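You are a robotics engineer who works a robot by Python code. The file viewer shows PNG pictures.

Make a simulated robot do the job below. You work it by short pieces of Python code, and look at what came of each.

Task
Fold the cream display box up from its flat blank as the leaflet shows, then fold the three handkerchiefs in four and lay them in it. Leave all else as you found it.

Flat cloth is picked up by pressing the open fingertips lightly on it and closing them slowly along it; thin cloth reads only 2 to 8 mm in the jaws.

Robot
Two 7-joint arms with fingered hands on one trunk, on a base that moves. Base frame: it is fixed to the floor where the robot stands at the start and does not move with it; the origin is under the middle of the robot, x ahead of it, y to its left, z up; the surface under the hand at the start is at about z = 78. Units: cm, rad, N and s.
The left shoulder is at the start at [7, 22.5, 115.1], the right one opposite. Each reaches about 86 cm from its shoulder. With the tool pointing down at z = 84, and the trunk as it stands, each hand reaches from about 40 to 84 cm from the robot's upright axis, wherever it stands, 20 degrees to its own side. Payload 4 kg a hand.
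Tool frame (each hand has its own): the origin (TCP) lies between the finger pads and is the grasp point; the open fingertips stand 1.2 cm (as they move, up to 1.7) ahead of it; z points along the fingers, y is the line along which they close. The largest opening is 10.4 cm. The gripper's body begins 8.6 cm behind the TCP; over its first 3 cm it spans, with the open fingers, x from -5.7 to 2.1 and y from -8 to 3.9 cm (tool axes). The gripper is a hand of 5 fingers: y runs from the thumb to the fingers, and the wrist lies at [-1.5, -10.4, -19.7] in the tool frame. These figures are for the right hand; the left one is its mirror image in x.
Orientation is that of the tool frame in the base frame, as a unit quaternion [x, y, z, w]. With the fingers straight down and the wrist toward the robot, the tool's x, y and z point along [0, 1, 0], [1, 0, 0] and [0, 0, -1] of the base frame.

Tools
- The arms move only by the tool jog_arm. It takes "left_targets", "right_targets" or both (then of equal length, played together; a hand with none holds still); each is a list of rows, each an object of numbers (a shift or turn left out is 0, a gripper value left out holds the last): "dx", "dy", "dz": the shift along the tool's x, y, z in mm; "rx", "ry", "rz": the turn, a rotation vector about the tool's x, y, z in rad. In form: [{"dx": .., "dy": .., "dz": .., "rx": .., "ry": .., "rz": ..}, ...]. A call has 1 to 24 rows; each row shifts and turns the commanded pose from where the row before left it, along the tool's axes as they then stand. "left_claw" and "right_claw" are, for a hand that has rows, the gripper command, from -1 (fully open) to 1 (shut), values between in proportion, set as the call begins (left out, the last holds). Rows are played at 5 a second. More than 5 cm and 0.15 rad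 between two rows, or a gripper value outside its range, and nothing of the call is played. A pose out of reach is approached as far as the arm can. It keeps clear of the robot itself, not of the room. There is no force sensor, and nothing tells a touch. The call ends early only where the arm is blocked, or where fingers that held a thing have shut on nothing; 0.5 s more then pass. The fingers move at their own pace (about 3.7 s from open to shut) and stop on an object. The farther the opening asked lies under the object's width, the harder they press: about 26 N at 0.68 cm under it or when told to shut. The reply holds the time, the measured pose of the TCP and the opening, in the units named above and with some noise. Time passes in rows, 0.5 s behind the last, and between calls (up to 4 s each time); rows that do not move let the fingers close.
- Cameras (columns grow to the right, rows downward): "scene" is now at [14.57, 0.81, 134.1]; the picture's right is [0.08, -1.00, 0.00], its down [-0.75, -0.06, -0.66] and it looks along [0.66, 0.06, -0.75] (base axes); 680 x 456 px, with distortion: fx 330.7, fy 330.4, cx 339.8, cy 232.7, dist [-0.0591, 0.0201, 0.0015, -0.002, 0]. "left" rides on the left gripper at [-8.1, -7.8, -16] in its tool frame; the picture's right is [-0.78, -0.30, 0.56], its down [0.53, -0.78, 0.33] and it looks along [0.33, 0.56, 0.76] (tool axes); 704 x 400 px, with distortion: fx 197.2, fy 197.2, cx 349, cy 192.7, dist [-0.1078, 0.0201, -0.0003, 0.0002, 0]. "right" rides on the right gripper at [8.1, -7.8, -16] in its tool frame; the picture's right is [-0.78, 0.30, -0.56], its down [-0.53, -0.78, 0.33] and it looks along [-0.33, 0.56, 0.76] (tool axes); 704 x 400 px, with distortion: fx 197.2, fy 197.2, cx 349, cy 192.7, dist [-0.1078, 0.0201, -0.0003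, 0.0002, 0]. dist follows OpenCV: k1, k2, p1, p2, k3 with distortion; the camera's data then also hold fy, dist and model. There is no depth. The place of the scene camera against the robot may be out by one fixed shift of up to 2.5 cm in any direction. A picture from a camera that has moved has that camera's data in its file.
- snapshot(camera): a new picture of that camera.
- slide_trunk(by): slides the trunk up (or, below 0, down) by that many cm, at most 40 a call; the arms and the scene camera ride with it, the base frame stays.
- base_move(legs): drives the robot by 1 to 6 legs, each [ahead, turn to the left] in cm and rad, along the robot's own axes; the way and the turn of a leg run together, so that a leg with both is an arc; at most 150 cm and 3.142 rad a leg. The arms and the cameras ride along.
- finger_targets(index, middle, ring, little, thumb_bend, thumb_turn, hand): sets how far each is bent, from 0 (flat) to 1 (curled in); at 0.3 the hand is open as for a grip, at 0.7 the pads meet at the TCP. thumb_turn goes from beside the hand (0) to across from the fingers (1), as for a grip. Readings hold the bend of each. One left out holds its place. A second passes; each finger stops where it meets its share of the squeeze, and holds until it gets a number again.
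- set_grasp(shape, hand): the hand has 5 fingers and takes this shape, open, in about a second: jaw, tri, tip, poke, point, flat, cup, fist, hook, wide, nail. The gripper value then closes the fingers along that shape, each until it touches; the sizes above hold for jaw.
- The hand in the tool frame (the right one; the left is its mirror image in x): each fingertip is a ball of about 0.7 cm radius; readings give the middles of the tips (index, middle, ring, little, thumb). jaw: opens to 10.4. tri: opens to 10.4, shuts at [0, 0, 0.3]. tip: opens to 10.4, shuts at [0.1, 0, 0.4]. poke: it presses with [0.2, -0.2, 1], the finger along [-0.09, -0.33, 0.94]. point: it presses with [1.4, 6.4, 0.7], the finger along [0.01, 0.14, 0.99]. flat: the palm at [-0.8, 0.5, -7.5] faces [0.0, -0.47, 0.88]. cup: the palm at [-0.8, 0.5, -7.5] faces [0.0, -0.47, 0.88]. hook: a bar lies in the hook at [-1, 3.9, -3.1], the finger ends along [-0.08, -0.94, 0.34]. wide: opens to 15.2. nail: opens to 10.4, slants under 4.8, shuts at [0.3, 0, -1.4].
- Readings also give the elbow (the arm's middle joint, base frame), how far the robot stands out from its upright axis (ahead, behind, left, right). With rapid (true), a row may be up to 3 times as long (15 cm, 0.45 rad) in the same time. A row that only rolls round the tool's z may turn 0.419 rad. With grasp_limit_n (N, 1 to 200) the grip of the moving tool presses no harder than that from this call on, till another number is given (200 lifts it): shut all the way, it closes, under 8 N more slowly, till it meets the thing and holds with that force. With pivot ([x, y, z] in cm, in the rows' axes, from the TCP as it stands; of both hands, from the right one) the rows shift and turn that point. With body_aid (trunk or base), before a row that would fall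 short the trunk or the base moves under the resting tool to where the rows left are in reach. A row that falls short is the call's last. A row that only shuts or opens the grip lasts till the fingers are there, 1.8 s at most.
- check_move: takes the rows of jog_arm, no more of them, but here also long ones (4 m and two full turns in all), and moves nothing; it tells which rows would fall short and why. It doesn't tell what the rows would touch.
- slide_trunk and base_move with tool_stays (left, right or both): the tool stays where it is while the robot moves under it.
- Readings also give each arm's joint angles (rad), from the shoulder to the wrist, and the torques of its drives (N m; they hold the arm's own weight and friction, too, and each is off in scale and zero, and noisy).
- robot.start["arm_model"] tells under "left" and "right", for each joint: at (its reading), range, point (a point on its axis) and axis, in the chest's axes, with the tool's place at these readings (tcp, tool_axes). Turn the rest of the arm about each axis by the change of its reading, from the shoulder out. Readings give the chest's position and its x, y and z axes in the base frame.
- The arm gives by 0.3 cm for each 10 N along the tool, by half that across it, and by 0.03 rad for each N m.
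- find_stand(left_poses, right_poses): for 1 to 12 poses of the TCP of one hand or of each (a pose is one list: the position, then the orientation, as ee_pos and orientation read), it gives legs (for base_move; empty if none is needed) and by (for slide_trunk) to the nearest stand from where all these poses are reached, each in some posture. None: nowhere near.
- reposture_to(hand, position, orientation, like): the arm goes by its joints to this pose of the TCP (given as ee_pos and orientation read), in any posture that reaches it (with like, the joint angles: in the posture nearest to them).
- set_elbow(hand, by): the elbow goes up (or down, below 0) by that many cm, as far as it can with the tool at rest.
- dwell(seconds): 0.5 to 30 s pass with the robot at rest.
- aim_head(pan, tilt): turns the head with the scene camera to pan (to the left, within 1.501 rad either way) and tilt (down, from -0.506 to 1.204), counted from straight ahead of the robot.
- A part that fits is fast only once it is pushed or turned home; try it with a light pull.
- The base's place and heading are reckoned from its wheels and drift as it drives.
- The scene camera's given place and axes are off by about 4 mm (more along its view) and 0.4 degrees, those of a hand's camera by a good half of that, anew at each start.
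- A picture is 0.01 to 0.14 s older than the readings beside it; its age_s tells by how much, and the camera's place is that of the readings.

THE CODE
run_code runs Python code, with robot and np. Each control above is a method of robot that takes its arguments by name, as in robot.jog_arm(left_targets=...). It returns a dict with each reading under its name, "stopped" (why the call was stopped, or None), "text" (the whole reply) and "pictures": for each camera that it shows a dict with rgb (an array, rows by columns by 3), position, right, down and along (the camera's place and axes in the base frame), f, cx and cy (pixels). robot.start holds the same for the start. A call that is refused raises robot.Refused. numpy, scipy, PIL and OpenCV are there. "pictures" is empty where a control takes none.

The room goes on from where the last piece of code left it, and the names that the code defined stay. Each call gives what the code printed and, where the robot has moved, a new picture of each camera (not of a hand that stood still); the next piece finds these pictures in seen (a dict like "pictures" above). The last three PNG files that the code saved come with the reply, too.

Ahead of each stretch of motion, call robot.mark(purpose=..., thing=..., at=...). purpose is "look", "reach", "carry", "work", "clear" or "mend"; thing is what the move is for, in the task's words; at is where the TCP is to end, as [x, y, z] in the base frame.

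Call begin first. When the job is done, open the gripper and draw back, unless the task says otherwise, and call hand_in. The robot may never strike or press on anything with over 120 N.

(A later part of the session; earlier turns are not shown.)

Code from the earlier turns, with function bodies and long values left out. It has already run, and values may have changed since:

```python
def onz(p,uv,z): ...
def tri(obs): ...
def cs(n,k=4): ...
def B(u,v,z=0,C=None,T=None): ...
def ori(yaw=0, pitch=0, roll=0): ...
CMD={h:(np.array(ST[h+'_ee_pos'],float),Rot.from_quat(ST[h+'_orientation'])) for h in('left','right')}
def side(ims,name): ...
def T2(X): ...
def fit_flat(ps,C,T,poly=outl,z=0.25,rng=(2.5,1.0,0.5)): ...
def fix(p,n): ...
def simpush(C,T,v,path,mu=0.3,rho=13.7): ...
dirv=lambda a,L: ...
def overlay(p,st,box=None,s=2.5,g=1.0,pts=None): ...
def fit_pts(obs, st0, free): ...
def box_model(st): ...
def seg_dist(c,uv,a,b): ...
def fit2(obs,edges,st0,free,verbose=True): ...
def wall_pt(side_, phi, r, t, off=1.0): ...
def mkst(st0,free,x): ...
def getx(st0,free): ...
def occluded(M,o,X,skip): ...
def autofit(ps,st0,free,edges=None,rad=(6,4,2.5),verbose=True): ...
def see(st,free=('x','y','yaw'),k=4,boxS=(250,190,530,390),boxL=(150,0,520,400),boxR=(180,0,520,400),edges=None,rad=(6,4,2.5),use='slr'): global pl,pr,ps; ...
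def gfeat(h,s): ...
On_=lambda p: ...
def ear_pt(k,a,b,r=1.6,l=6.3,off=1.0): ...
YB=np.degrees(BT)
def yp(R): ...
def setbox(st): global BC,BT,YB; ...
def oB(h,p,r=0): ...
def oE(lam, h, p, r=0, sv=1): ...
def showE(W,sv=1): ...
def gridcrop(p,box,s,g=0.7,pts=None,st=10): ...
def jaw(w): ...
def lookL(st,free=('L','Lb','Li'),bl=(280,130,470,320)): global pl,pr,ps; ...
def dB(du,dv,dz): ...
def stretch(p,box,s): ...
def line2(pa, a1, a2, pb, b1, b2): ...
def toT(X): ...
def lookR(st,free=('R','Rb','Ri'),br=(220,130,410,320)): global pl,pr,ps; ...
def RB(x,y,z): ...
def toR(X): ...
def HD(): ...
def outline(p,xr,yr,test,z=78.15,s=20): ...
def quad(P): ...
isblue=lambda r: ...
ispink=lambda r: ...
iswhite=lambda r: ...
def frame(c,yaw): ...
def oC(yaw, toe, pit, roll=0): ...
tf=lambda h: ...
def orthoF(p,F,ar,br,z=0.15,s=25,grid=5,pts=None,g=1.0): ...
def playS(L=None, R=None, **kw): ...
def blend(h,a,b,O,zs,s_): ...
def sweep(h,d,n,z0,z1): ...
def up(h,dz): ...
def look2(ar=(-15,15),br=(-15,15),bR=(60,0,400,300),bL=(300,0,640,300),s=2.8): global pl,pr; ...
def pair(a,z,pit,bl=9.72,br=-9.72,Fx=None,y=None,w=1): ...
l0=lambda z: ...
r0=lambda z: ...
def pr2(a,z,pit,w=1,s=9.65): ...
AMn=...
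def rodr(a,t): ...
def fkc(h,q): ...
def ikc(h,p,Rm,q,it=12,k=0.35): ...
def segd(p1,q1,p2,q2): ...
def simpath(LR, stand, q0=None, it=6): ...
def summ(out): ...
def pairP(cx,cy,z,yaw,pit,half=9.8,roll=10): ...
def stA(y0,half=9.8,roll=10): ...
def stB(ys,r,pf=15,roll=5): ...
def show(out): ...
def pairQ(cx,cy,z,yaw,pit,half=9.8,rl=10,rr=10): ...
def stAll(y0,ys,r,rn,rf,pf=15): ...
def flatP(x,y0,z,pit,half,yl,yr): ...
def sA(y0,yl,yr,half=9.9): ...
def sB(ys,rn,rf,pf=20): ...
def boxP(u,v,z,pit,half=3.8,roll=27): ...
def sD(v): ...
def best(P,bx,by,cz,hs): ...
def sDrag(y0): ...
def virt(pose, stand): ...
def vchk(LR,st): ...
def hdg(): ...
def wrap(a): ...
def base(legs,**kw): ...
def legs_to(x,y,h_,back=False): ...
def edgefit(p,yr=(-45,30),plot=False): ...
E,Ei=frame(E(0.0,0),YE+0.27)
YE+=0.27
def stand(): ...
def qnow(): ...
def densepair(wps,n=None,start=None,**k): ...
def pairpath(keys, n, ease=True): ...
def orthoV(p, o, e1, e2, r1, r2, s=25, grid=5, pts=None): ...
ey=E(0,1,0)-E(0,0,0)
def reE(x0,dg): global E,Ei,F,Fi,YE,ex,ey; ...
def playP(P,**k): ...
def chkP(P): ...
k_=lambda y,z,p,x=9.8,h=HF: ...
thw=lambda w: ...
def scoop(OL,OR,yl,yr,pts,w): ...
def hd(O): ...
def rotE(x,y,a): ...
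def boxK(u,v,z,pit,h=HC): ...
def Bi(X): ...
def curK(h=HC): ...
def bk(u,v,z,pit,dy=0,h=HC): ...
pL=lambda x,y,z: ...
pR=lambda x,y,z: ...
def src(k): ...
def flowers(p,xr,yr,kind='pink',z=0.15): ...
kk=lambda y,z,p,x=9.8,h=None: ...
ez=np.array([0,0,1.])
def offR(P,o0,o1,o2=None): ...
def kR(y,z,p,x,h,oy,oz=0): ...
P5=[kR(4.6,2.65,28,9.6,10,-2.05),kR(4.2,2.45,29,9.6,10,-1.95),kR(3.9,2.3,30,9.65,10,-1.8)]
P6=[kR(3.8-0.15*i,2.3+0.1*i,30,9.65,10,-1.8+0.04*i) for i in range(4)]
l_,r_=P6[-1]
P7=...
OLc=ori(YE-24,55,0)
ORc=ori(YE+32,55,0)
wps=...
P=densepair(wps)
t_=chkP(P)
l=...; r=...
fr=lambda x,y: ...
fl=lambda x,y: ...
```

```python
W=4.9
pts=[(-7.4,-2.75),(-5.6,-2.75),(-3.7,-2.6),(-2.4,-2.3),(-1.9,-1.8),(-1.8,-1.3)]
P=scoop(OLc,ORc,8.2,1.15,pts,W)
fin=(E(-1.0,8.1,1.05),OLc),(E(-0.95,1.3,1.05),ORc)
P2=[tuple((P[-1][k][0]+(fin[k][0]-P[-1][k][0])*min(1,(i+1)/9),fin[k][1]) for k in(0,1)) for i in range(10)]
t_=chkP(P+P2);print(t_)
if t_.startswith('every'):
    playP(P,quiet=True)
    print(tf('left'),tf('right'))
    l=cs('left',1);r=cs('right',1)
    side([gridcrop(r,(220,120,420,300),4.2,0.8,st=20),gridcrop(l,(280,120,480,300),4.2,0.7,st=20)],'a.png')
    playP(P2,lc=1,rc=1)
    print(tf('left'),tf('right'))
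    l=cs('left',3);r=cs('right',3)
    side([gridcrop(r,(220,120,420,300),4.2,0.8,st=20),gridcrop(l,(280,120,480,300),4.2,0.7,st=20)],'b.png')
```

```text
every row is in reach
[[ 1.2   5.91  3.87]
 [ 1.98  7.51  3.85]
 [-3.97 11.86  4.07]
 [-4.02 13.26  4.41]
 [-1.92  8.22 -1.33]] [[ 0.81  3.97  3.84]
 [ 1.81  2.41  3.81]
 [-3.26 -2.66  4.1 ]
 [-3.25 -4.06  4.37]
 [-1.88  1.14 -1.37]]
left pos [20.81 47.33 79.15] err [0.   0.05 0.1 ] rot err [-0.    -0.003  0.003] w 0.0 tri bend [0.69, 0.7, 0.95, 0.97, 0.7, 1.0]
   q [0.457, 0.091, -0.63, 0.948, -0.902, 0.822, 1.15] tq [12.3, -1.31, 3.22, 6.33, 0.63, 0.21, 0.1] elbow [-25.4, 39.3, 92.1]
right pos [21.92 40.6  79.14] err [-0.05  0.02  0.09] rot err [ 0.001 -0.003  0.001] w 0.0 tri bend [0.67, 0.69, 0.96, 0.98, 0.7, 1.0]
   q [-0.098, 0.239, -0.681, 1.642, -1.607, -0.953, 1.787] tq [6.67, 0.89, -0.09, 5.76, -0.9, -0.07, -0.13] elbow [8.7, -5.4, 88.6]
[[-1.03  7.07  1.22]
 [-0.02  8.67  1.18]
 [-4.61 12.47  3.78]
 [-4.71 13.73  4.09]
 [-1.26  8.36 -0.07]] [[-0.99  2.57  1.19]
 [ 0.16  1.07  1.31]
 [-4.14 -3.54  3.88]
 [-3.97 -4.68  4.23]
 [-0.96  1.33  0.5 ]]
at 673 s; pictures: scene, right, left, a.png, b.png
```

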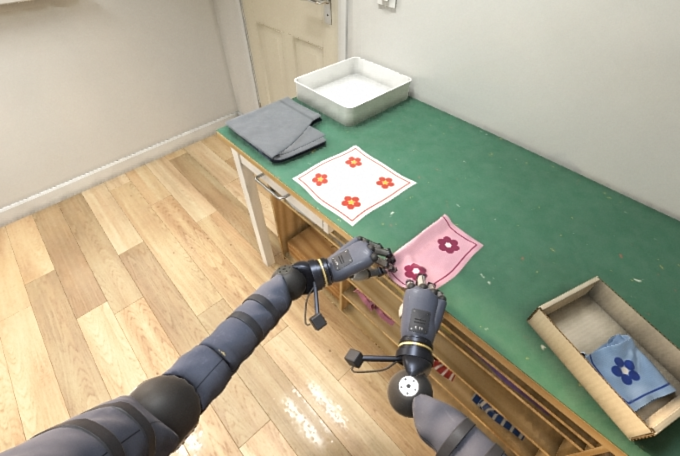

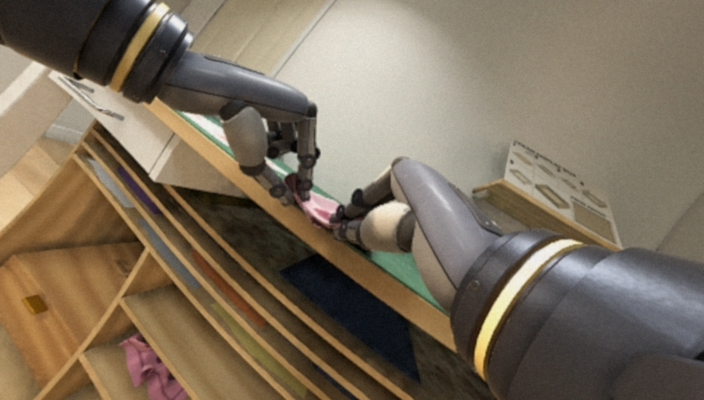

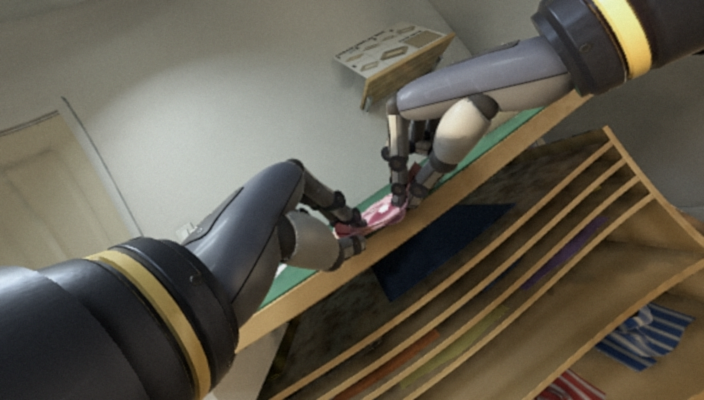

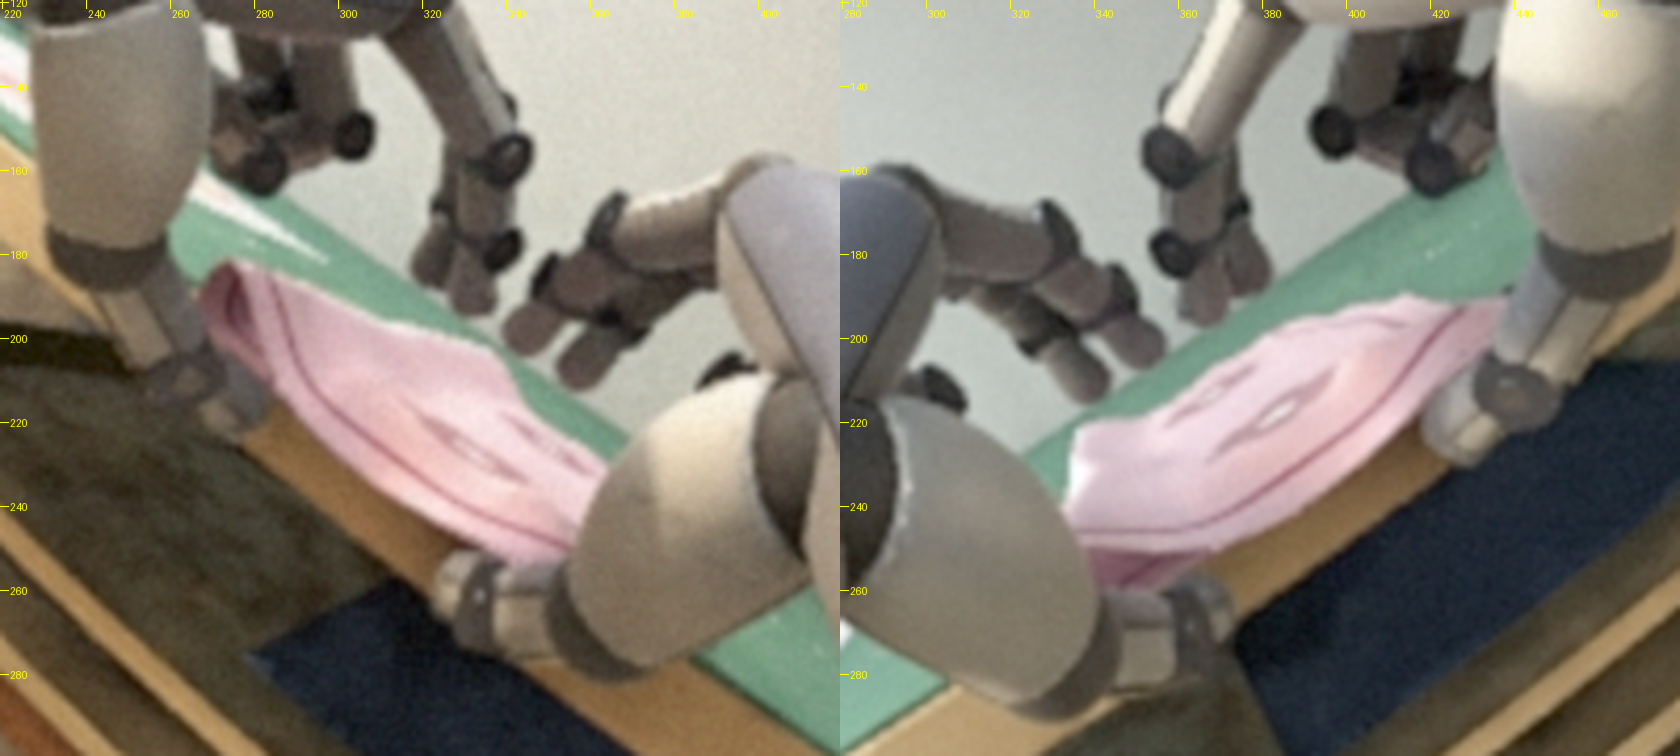

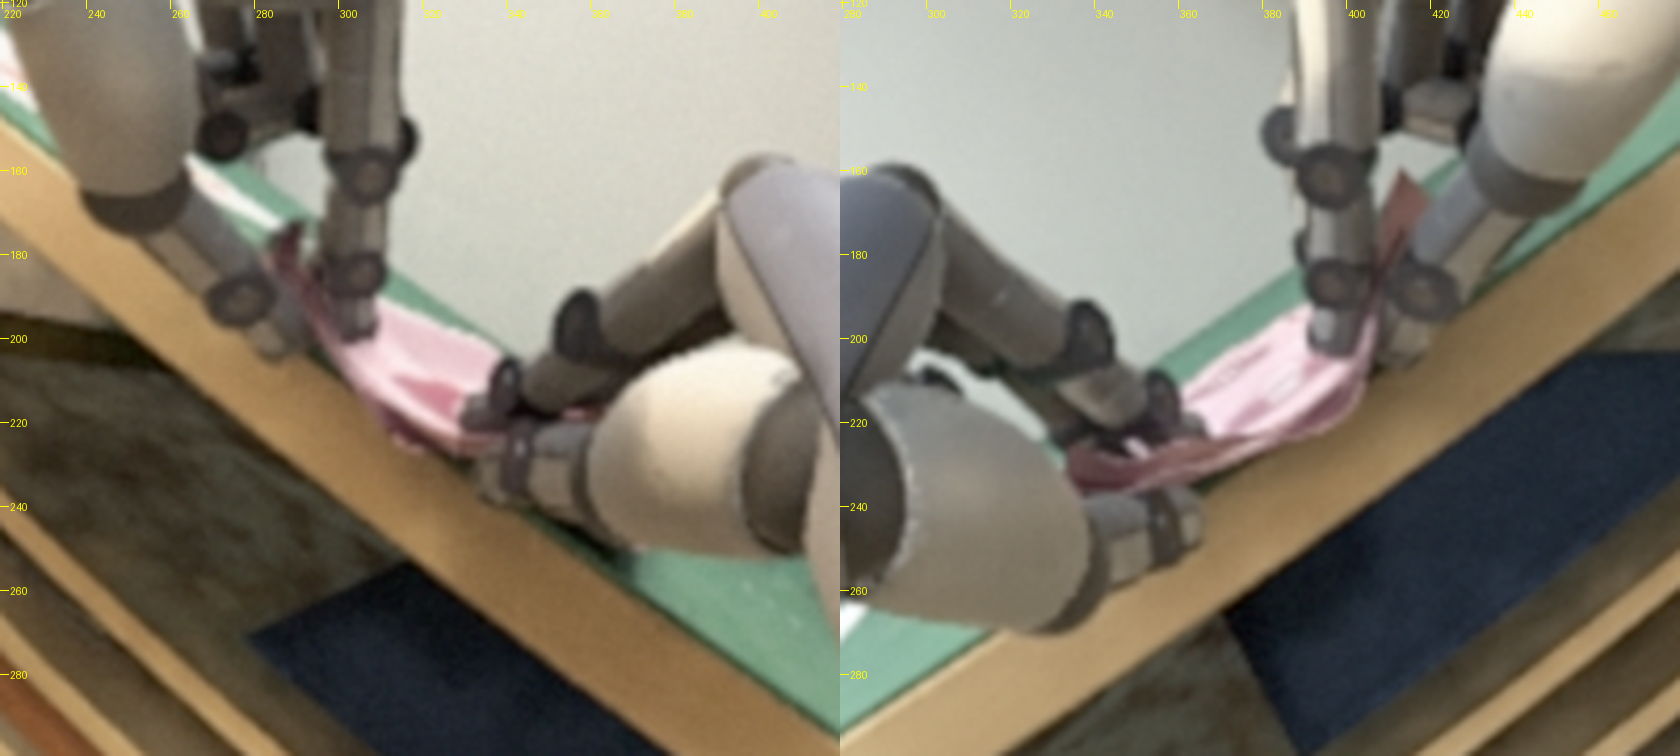

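```python
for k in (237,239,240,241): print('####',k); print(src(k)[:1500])
print(YE,YB,Ei(B(0,0,0)),Ei(B(-8.3,11,0)))
s=cs('scene',4)
side([orthoF(s,B,(-14,14),(-16,16),z=z_,s=24,grid=2) for z_ in(0.3,5.5)],'a.png')
```

```text
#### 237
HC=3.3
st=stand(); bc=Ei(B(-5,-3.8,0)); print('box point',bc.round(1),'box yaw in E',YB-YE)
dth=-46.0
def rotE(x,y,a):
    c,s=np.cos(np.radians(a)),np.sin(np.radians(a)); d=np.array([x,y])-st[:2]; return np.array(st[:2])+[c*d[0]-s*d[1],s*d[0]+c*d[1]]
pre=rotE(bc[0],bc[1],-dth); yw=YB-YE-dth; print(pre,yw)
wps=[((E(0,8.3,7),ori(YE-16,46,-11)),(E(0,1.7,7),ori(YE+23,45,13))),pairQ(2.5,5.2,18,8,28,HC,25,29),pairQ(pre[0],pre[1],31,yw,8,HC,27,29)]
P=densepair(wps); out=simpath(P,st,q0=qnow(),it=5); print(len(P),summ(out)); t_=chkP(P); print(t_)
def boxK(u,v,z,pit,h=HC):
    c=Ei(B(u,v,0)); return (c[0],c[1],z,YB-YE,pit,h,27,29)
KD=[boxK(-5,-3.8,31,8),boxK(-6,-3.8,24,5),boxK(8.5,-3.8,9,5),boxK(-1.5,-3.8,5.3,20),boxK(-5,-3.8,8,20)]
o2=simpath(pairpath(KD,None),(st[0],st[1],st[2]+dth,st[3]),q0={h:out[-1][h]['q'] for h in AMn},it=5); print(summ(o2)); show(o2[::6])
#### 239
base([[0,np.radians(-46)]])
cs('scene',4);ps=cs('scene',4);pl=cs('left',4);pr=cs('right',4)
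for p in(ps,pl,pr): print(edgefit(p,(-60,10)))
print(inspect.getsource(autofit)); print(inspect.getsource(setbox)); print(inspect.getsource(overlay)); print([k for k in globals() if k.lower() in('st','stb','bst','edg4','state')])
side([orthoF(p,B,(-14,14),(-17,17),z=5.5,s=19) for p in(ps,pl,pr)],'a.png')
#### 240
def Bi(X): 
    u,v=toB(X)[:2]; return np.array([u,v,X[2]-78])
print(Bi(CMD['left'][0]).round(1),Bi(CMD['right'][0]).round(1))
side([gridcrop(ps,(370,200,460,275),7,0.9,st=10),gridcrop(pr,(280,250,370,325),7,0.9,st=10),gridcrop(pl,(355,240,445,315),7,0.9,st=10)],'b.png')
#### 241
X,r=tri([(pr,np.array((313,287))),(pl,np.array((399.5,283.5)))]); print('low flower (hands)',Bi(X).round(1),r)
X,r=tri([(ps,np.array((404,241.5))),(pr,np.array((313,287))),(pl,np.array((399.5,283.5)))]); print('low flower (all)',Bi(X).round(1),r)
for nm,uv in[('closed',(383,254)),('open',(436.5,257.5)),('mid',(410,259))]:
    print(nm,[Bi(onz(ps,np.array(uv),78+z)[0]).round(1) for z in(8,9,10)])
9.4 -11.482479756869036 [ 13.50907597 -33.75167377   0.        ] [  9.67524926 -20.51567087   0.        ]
at 678 s; pictures: a.png
```

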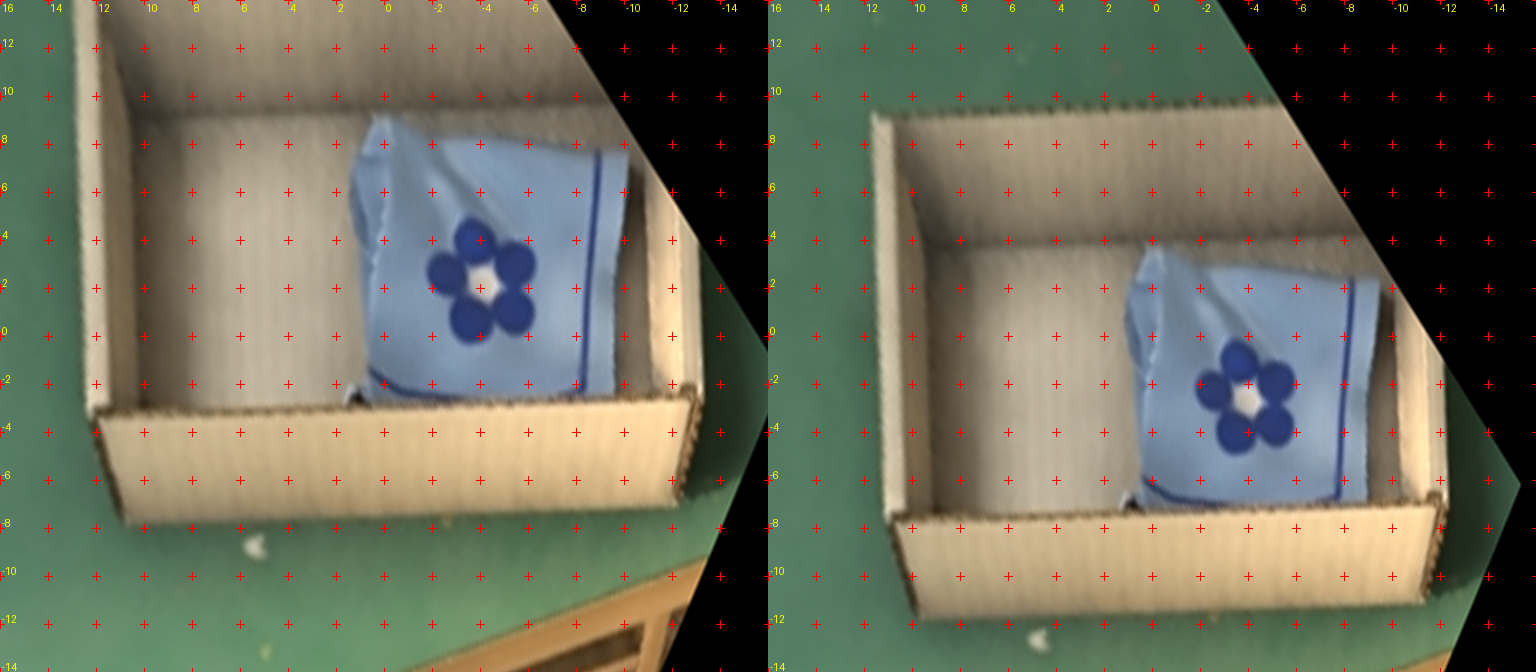

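```python
c,yw0,hh=curK(); print(c,yw0,hh)
HC=3.45; VP=4.5
st=stand(); bc=Ei(B(-5,VP,0)); print(st,bc)
def rotE(x,y,a):
    c,s=np.cos(np.radians(a)),np.sin(np.radians(a)); d=np.array([x,y])-st[:2]; return np.array(st[:2])+[c*d[0]-s*d[1],s*d[0]+c*d[1]]
best={}
for dth in(-46,-42,-38):
    pre=rotE(bc[0],bc[1],-dth); yw=YB-YE-dth
    wps=[((E(0,8.2,7),ori(YE-16,46,-11)),(E(0,1.4,7),ori(YE+23,45,13))),pairQ(2.5,5.2,18,8,28,HC,25,29),pairQ(pre[0],pre[1],31,yw,8,HC,27,29)]
    P=densepair(wps,18); out=simpath(P,st,q0=qnow(),it=5)
    KD=[boxK(-5,VP,31,8,HC),boxK(-6,VP,24,5,HC),boxK(8.8,VP,9,5,HC),boxK(-2,VP,5.3,20,HC),boxK(-5,VP,8,20,HC)]
    o2=simpath(pairpath(KD,None),(st[0],st[1],st[2]+dth,st[3]),q0={h:out[-1][h]['q'] for h in AMn},it=5)
    print(dth,pre.round(1),round(yw,1),summ(out),summ(o2)); best[dth]=P
```

```text
[-0.975  4.7    1.05 ] 0.42128490416857545 3.4000919105224194
(np.float64(-46.227082483437805), np.float64(-25.70683600934515), np.float64(46.27266796268674), 120.94) [ 10.44154381 -27.76500137   0.        ]
-46 [-5.4 13.6] 25.1 {'err': np.float64(0.12), 'mg': np.float64(0.24), 'arm': np.float64(24.1), 'trunk': np.float64(31.1), 'tab': np.float64(12.2)} {'err': np.float64(0.0), 'mg': np.float64(0.3), 'arm': np.float64(24.7), 'trunk': np.float64(37.5), 'tab': np.float64(16.6)}
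-42 [-2.7 10.7] 21.1 {'err': np.float64(0.58), 'mg': np.float64(0.23), 'arm': np.float64(24.1), 'trunk': np.float64(31.1), 'tab': np.float64(12.1)} {'err': np.float64(0.0), 'mg': np.float64(0.28), 'arm': np.float64(24.7), 'trunk': np.float64(37.9), 'tab': np.float64(16.8)}
-38 [-0.3  7.6] 17.1 {'err': np.float64(0.09), 'mg': np.float64(0.22), 'arm': np.float64(24.2), 'trunk': np.float64(31.1), 'tab': np.float64(12.0)} {'err': np.float64(0.0), 'mg': np.float64(0.15), 'arm': np.float64(24.7), 'trunk': np.float64(36.7), 'tab': np.float64(16.9)}
at 678 s; pictures: none, as the robot has not moved
```

```python
P=best[-42]; t_=chkP(P); print(t_)
if t_.startswith('every'):
    robot.mark(purpose='carry',thing='pink handkerchief',at=[float(x) for x in B(-5,VP-HC,31)])
    playP(P)
    l=cs('left',1);r=cs('right',1);s=cs('scene',1)
    side([gridcrop(r,(180,140,420,380),2.4,0.8,st=20),gridcrop(l,(280,140,520,380),2.4,0.7,st=20),gridcrop(s,(260,100,500,340),2.4,0.9,st=20)],'b.png')
```

```text
every row is in reach
left pos [ 16.88  52.65 109.01] err [-0.04  0.13  0.01] rot err [ 0.001 -0.003 -0.003] w 0.0 tri bend [0.7, 0.7, 1.0, 1.0, 0.69, 1.0]
   q [2.302, 0.255, -2.519, 1.703, 0.297, 0.089, 2.611] tq [15.34, 0.46, 5.08, -5.21, 0.07, -0.41, 0.12] elbow [-24.8, 49.8, 141.3]
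right pos [ 20.4   46.5  109.13] err [-0.02 -0.07  0.13] rot err [ 0.006 -0.003 -0.004] w 0.0 tri bend [0.66, 0.7, 1.0, 1.0, 0.7, 1.0]
   q [0.73, 0.215, -0.454, 2.19, 0.161, -1.892, 1.154] tq [15.85, 1.15, 2.78, 2.71, -0.7, 0.82, -0.26] elbow [22.3, 15.1, 98.1]
at 682 s; pictures: scene, right, left, b.png
```

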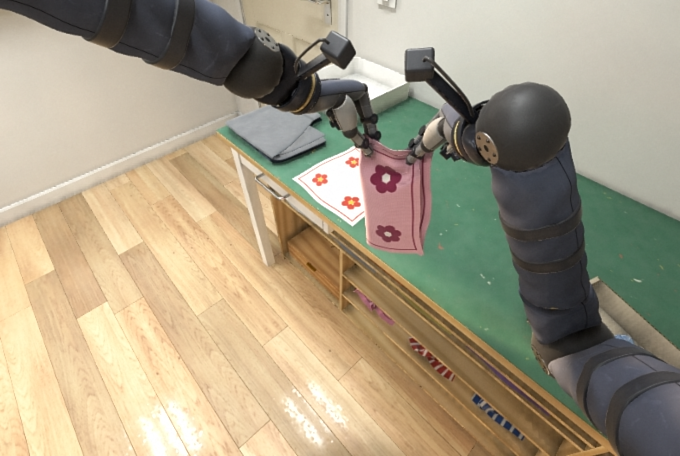

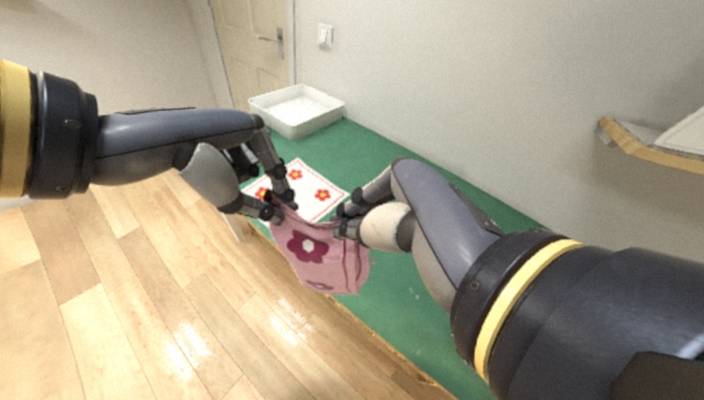

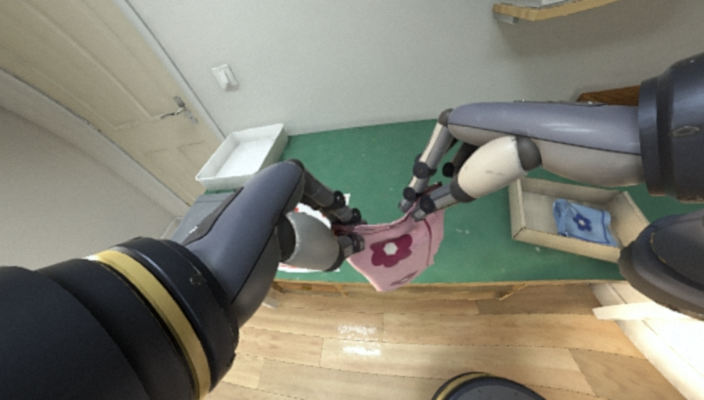

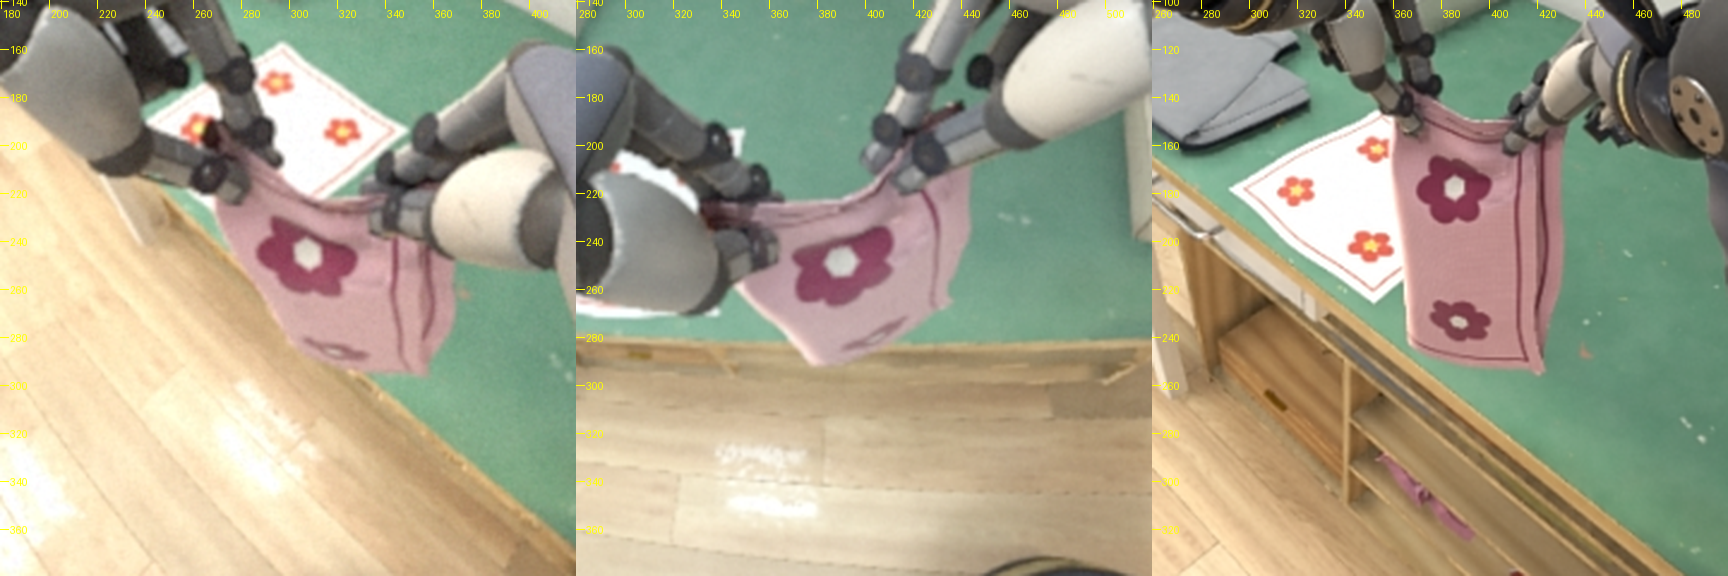

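```python
o2=simpath(pairpath(KD,None),(st[0],st[1],st[2]-42,st[3]),q0=qnow(),it=5); print(summ(o2)); show(o2[::8])
base([[0,np.radians(-41)]])
cs('scene',4);s=cs('scene',4);l=cs('left',4);r=cs('right',4)
for p in(s,l,r): print(edgefit(p,(-60,10)))
print(Bi(CMD['left'][0]).round(1),Bi(CMD['right'][0]).round(1))
side([orthoF(p,B,(-14,14),(-16,16),z=5.5,s=18,grid=2) for p in(s,l,r)],'a.png')
```

```text
{'err': np.float64(2.13), 'mg': np.float64(0.02), 'arm': np.float64(23.4), 'trunk': np.float64(37.9), 'tab': np.float64(16.8)}
l e2.1 m0.02(j3) [ 2.3  0.2 -2.5  1.7  0.9  0.1  2.1] el[-17.   5.  64.] | r e0.0 m0.26(j6) [ 1.   0.6 -0.8  2.2  0.5 -1.7  1.6] el[-12. -62.  28.] arm23 tr41 tab28
l e0.0 m0.39(j2) [ 0.9 -0.  -0.6  1.   0.9 -1.   0.1] el[-14.  -2.  24.] | r e0.0 m0.81(j4) [ 0.7  0.6 -0.8  1.7  0.3 -1.1  1.4] el[-17. -63.  22.] arm25 tr40 tab22
l e0.0 m0.71(j2) [ 0.5  0.3 -0.7  1.5  0.8 -0.7  0.2] el[-25.   7.  16.] | r e0.0 m0.56(j4) [ 0.5  0.6 -1.1  2.  -0.3 -1.2  1.8] el[-22. -64.  18.] arm25 tr38 tab17
base in E [-46.2 -26. ] heading 3.3 None
{'x0': np.float64(0.17), 'deg': -0.58, 'n': 138, 'sd': np.float64(0.02), 'y': (np.float64(-59.0), np.float64(9.0))}
{'x0': np.float64(0.32), 'deg': -0.38, 'n': 74, 'sd': np.float64(0.03), 'y': (np.float64(-50.0), np.float64(-14.0))}
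{'x0': np.float64(0.37), 'deg': -0.45, 'n': 125, 'sd': np.float64(0.02), 'y': (np.float64(-55.0), np.float64(9.0))}
[-4.6  7.1 31. ] [-4.8  0.  31.1]
at 688 s; pictures: scene, right, left, a.png
```

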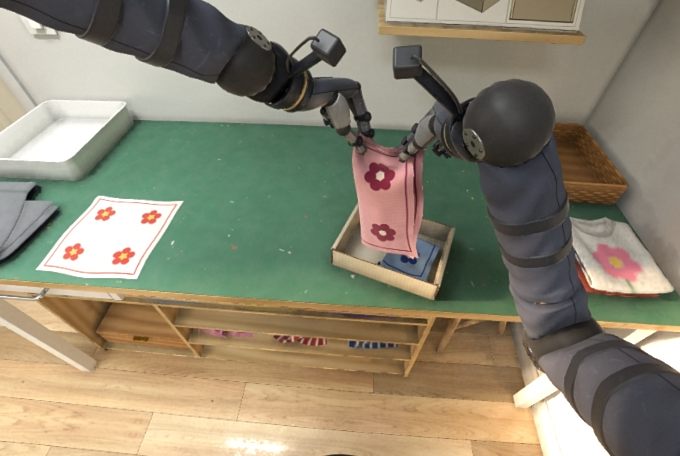

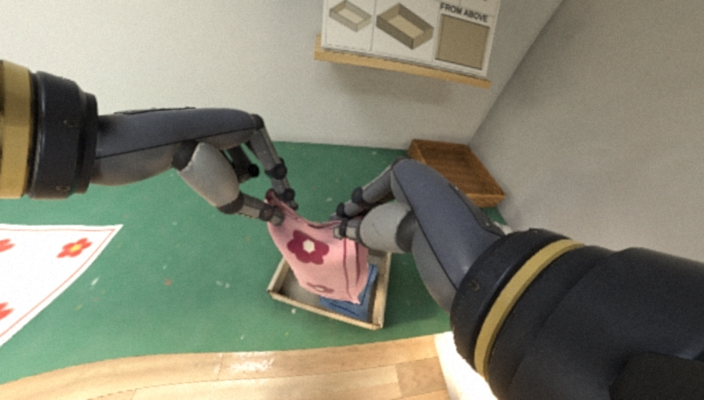

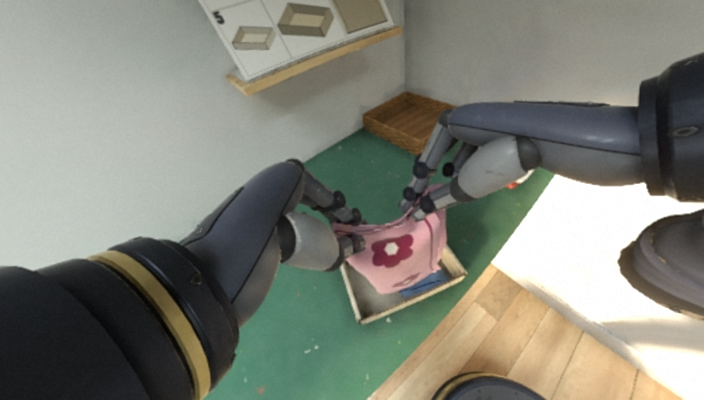

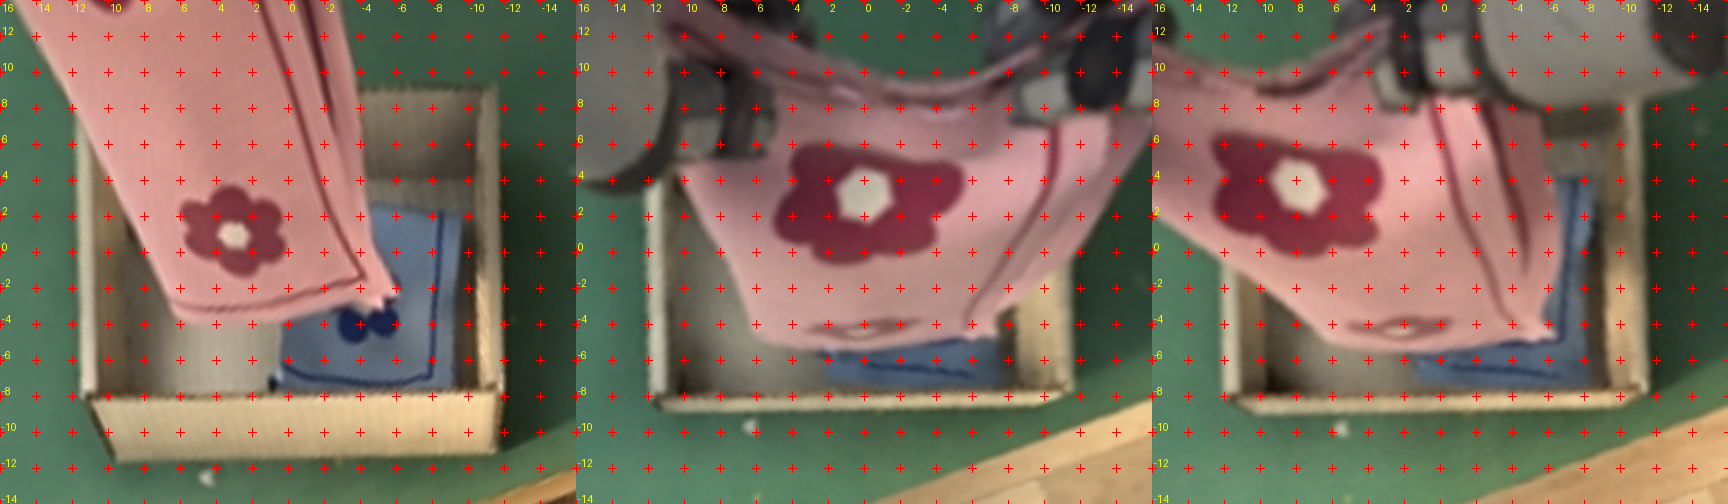

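```python
reE(0.35,-0.45)
side([gridcrop(s,(340,125,440,275),5.6,0.9,st=10),gridcrop(r,(255,180,385,315),4.6,0.9,st=10),gridcrop(l,(325,170,460,305),4.4,0.9,st=10)],'b.png')
```

```text
at 688 s; pictures: b.png
```

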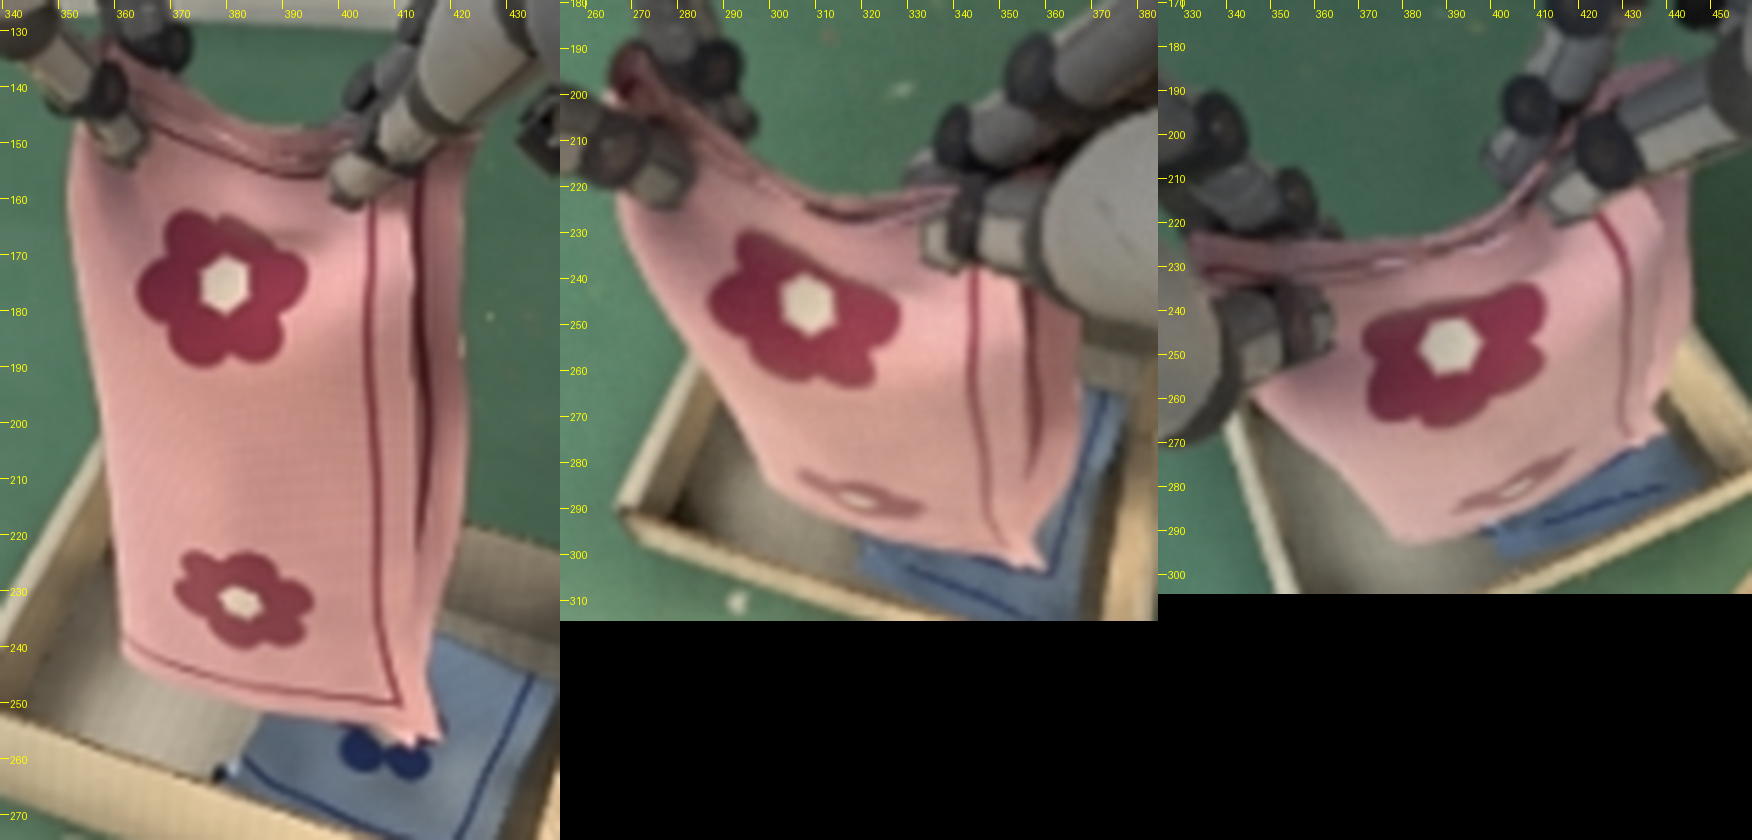

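```python
fs=lambda x,y:(340+x/5.6-.5,125+y/5.6-.5); fr=lambda x,y:(255+(x-560)/4.6-.5,180+y/4.6-.5); fl=lambda x,y:(325+(x-1158)/4.4-.5,170+y/4.4-.5)
for nm,a,b,c_ in [('up flower',(224,285),(808,304),(1450,347)),('low flower',(241,603),(857,498),(1517,488)),('open corner',(440,742),(1048,571),(1667,432)),('closed corner',(124,655),(772,480),(1400,540))]:
    X,e=tri([(r,fr(*b)),(l,fl(*c_))]); X2,e2=tri([(s,fs(*a)),(r,fr(*b)),(l,fl(*c_))]); print(nm,Bi(X).round(2),e,Bi(X2).round(2),e2)
for nm,b,c_ in [('box NL',(620,505),None)]:
    print(Bi(onz(r,np.array(fr(*b)),83.5)[0]).round(1))
print(Bi(s['position']),Bi(l['position']),Bi(r['position']))
```

```text
up flower [-5.81  3.64 26.57] [array([-0. ,  0.1]), array([-0. , -0.1])] [-5.61  3.55 26.17] [array([-1.2, -0.2]), array([1.4, 0.4]), array([ 0.1, -0.4])]
low flower [-6.7   1.67 14.7 ] [array([ 0.1, -0.1]), array([0.1, 0.1])] [-6.46  1.5  13.86] [array([-1.4, -0.2]), array([1.5, 0.1]), array([ 0.1, -0.2])]
open corner [-5.67 -6.07  9.26] [array([ 0.1, -0.2]), array([0.1, 0.1])] [-5.61 -6.16  9.2 ] [array([-0.9,  0.2]), array([ 0.6, -0.2]), array([ 0.3, -0.2])]
closed corner [-4.93  5.97  6.4 ] [array([ 0.2, -0.4]), array([0.1, 0.4])] [-5.12  5.84  7.35] [array([-0.8,  0.2]), array([ 0.2, -0.7]), array([ 0.9, -0.1])]
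[-7.9 11.8  5.5]
[-47.15773582  -8.44465133  60.67205467] [-14.64442607   7.22601905  47.43707179] [-15.36655364  -0.60131862  47.83621956]
at 688 s; pictures: none, as the robot has not moved
```

```python
def tiltP(P,keys):
    # keys: rows (s, du, dz): the left hand leads by half of it, the right trails by half
    K=np.array(keys,float); n=len(P); eu=B(1,0,0)-B(0,0,0); out=[]
    for i,p in enumerate(P):
        s_=(i+1)/n; d=(np.interp(s_,K[:,0],K[:,1])*eu+np.interp(s_,K[:,0],K[:,2])*ez)/2
        out.append(((p[0][0]+d,p[0][1]),(p[1][0]-d,p[1][1])))
    return out
c,yw,hh=curK(); print(c,yw,hh,YB-YE)
P=tiltP(pairpath([(c[0],c[1],c[2],yw,8,hh,27,29),bk(-5.2,4.5,28.8,8,1,HC),bk(-5.4,4.8,26,7,1,HC)],6),[(0,0,0),(0.6,0,0.9),(1,0,0.9)])
t_=chkP(P); print(t_)
if t_.startswith('every'):
    robot.mark(purpose='carry',thing='pink handkerchief',at=[float(x) for x in B(7,1.2,11.5)])
    playP(P)
    s=cs('scene',4);l=cs('left',4);r=cs('right',4)
    side([orthoF(p,B,(-12,12),(-13,13),z=3.2,s=22,grid=2) for p in(s,l,r)],'a.png')
```

```text
[ 10.23102804 -28.63925994  31.035     ] -22.084022306396317 3.5430989260815178 -20.432479756869036
every row is in reach
left pos [ 38.21  17.48 104.46] err [-0.04 -0.05  0.01] rot err [ 0.003 -0.     0.002] w 0.0 tri bend [0.7, 0.7, 1.0, 1.0, 0.69, 1.0]
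   q [2.211, 0.293, -2.512, 1.745, 0.286, -0.012, 2.566] tq [15.91, 0.03, 5.73, -3.8, 0.15, -0.38, 0.14] elbow [7.6, 44.1, 138.8]
right pos [ 36.97  10.84 103.54] err [-0.02  0.09 -0.01] rot err [-0.001 -0.001  0.   ] w 0.0 tri bend [0.66, 0.7, 1.0, 1.0, 0.7, 1.0]
   q [0.595, 0.229, -0.496, 2.166, 0.124, -1.744, 1.157] tq [15.58, 1.26, 2.55, 3.55, -0.65, 0.87, -0.2] elbow [14.0, -16.0, 95.2]
at 695 s; pictures: scene, right, left, a.png
```

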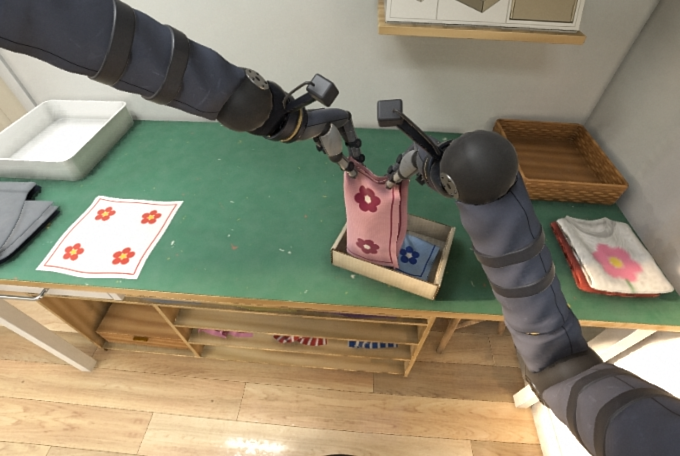

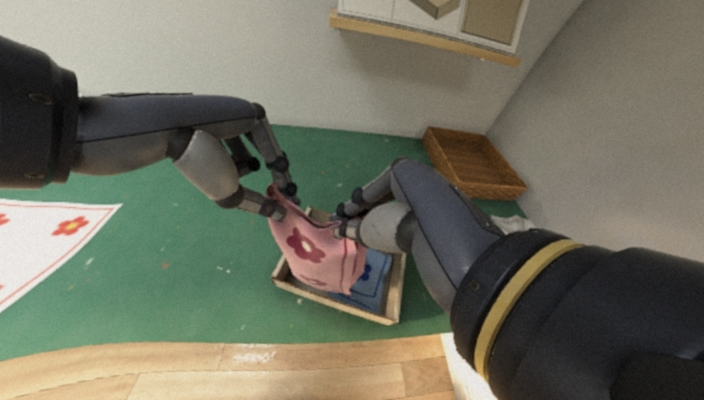

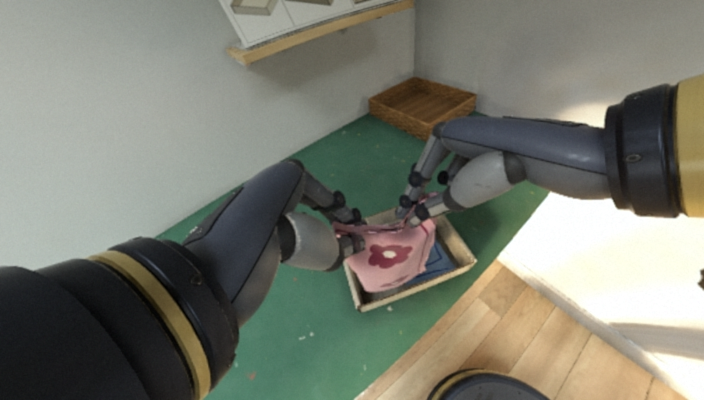

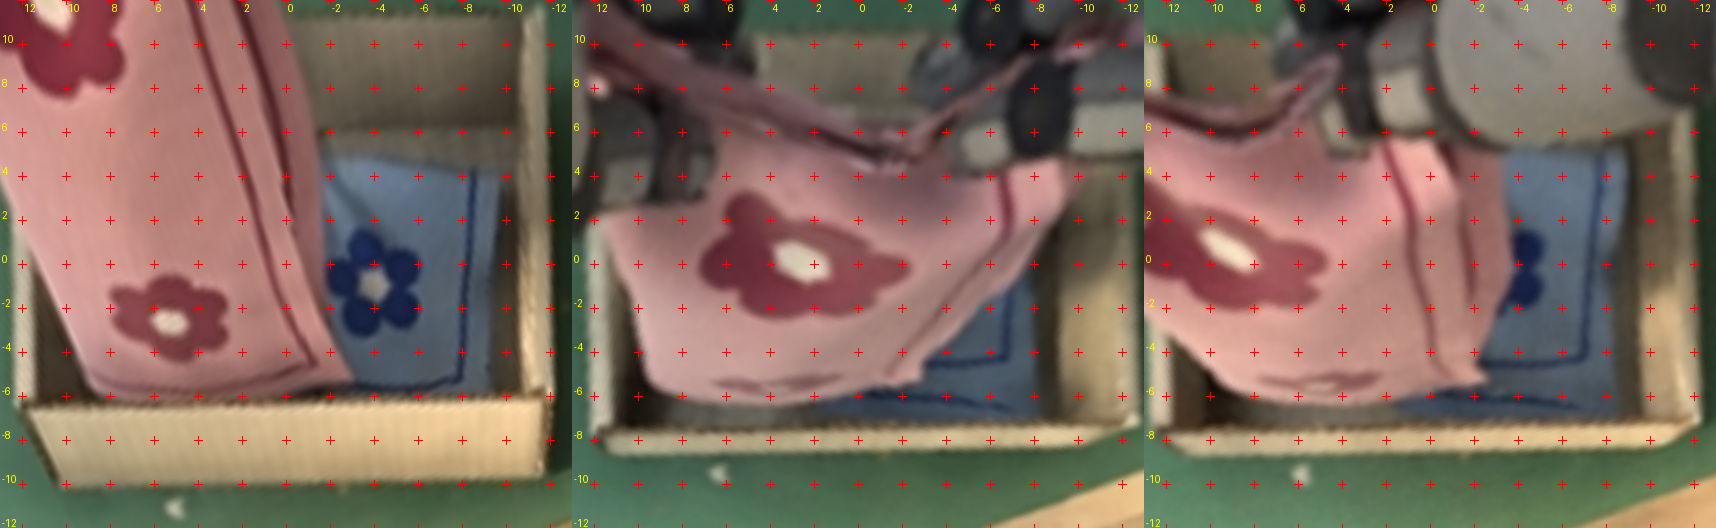

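```python
VP=5.0
Pa=tiltP(pairpath([bk(-5.4,4.8,26,7,1,HC),bk(-5.4,VP+.1,24.0,6,1,HC),bk(-3.8,VP+.1,22.2,4,1,HC),bk(0,VP,19.0,2,1,HC),bk(4.5,VP,14.2,2,1,HC),bk(7,VP,11.5,3,1,HC)],15),[(0,0,0.9),(0.3,0.1,0.9),(1,0.3,0.85)])
t_=chkP(Pa); print(t_); o=simpath(Pa,stand(),q0=qnow(),it=5); print(summ(o)); show(o[::4])
if t_.startswith('every'):
    playP(Pa)
    s=cs('scene',4);l=cs('left',4);r=cs('right',4)
    side([orthoF(p,B,(-12,12),(-13,13),z=0.7,s=22,grid=2) for p in(s,l,r)],'a.png')
```

```text
every row is in reach
{'err': np.float64(1.17), 'mg': np.float64(0.12), 'arm': np.float64(24.5), 'trunk': np.float64(40.3), 'tab': np.float64(22.3)}
l e0.2 m0.12(j3) [ 2.2  0.3 -2.5  1.7  1.5 -0.1  1.3] el[-14.   8.  59.] | r e0.0 m0.35(j4) [ 0.8  0.5 -0.8  2.2  0.3 -1.6  1.5] el[-15. -61.  24.] arm24 tr41 tab24
l e0.0 m0.60(j2) [ 0.9  0.2 -0.6  1.5  0.8 -1.3  0.5] el[-16.   4.  23.] | r e0.0 m0.49(j4) [ 0.8  0.6 -0.8  2.   0.4 -1.5  1.5] el[-16. -63.  24.] arm24 tr43 tab23
l e0.0 m0.51(j2) [ 0.9  0.1 -0.6  1.3  0.8 -1.2  0.4] el[-14.   1.  24.] | r e0.0 m0.67(j4) [ 0.8  0.6 -0.8  1.8  0.4 -1.3  1.5] el[-16. -63.  23.] arm25 tr42 tab23
l e0.0 m0.40(j2) [ 0.9  0.  -0.6  1.   0.8 -1.   0.2] el[-13.  -2.  25.] | r e0.0 m0.86(j4) [ 0.7  0.5 -0.8  1.7  0.4 -1.1  1.4] el[-16. -62.  22.] arm25 tr41 tab22
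left pos [50.57 15.2  89.91] err [-0.02 -0.03 -0.02] rot err [ 0.001 -0.001  0.003] w 0.0 tri bend [0.7, 0.7, 1.0, 1.0, 0.69, 1.0]
   q [1.677, -0.028, -2.548, 0.887, 0.244, 0.293, 2.606] tq [20.2, 1.32, 4.4, -4.65, 0.28, -0.42, 0.13] elbow [16.2, 35.3, 122.8]
right pos [49.02  8.56 89.  ] err [-0.02  0.06 -0.08] rot err [0.003 0.007 0.002] w 0.0 tri bend [0.66, 0.7, 1.0, 1.0, 0.7, 1.0]
   q [0.539, 0.272, -0.428, 1.602, 0.229, -1.178, 1.023] tq [18.38, 2.03, 3.24, 5.71, -0.6, 0.83, -0.18] elbow [12.8, -17.8, 94.4]
at 702 s; pictures: scene, right, left, a.png
```

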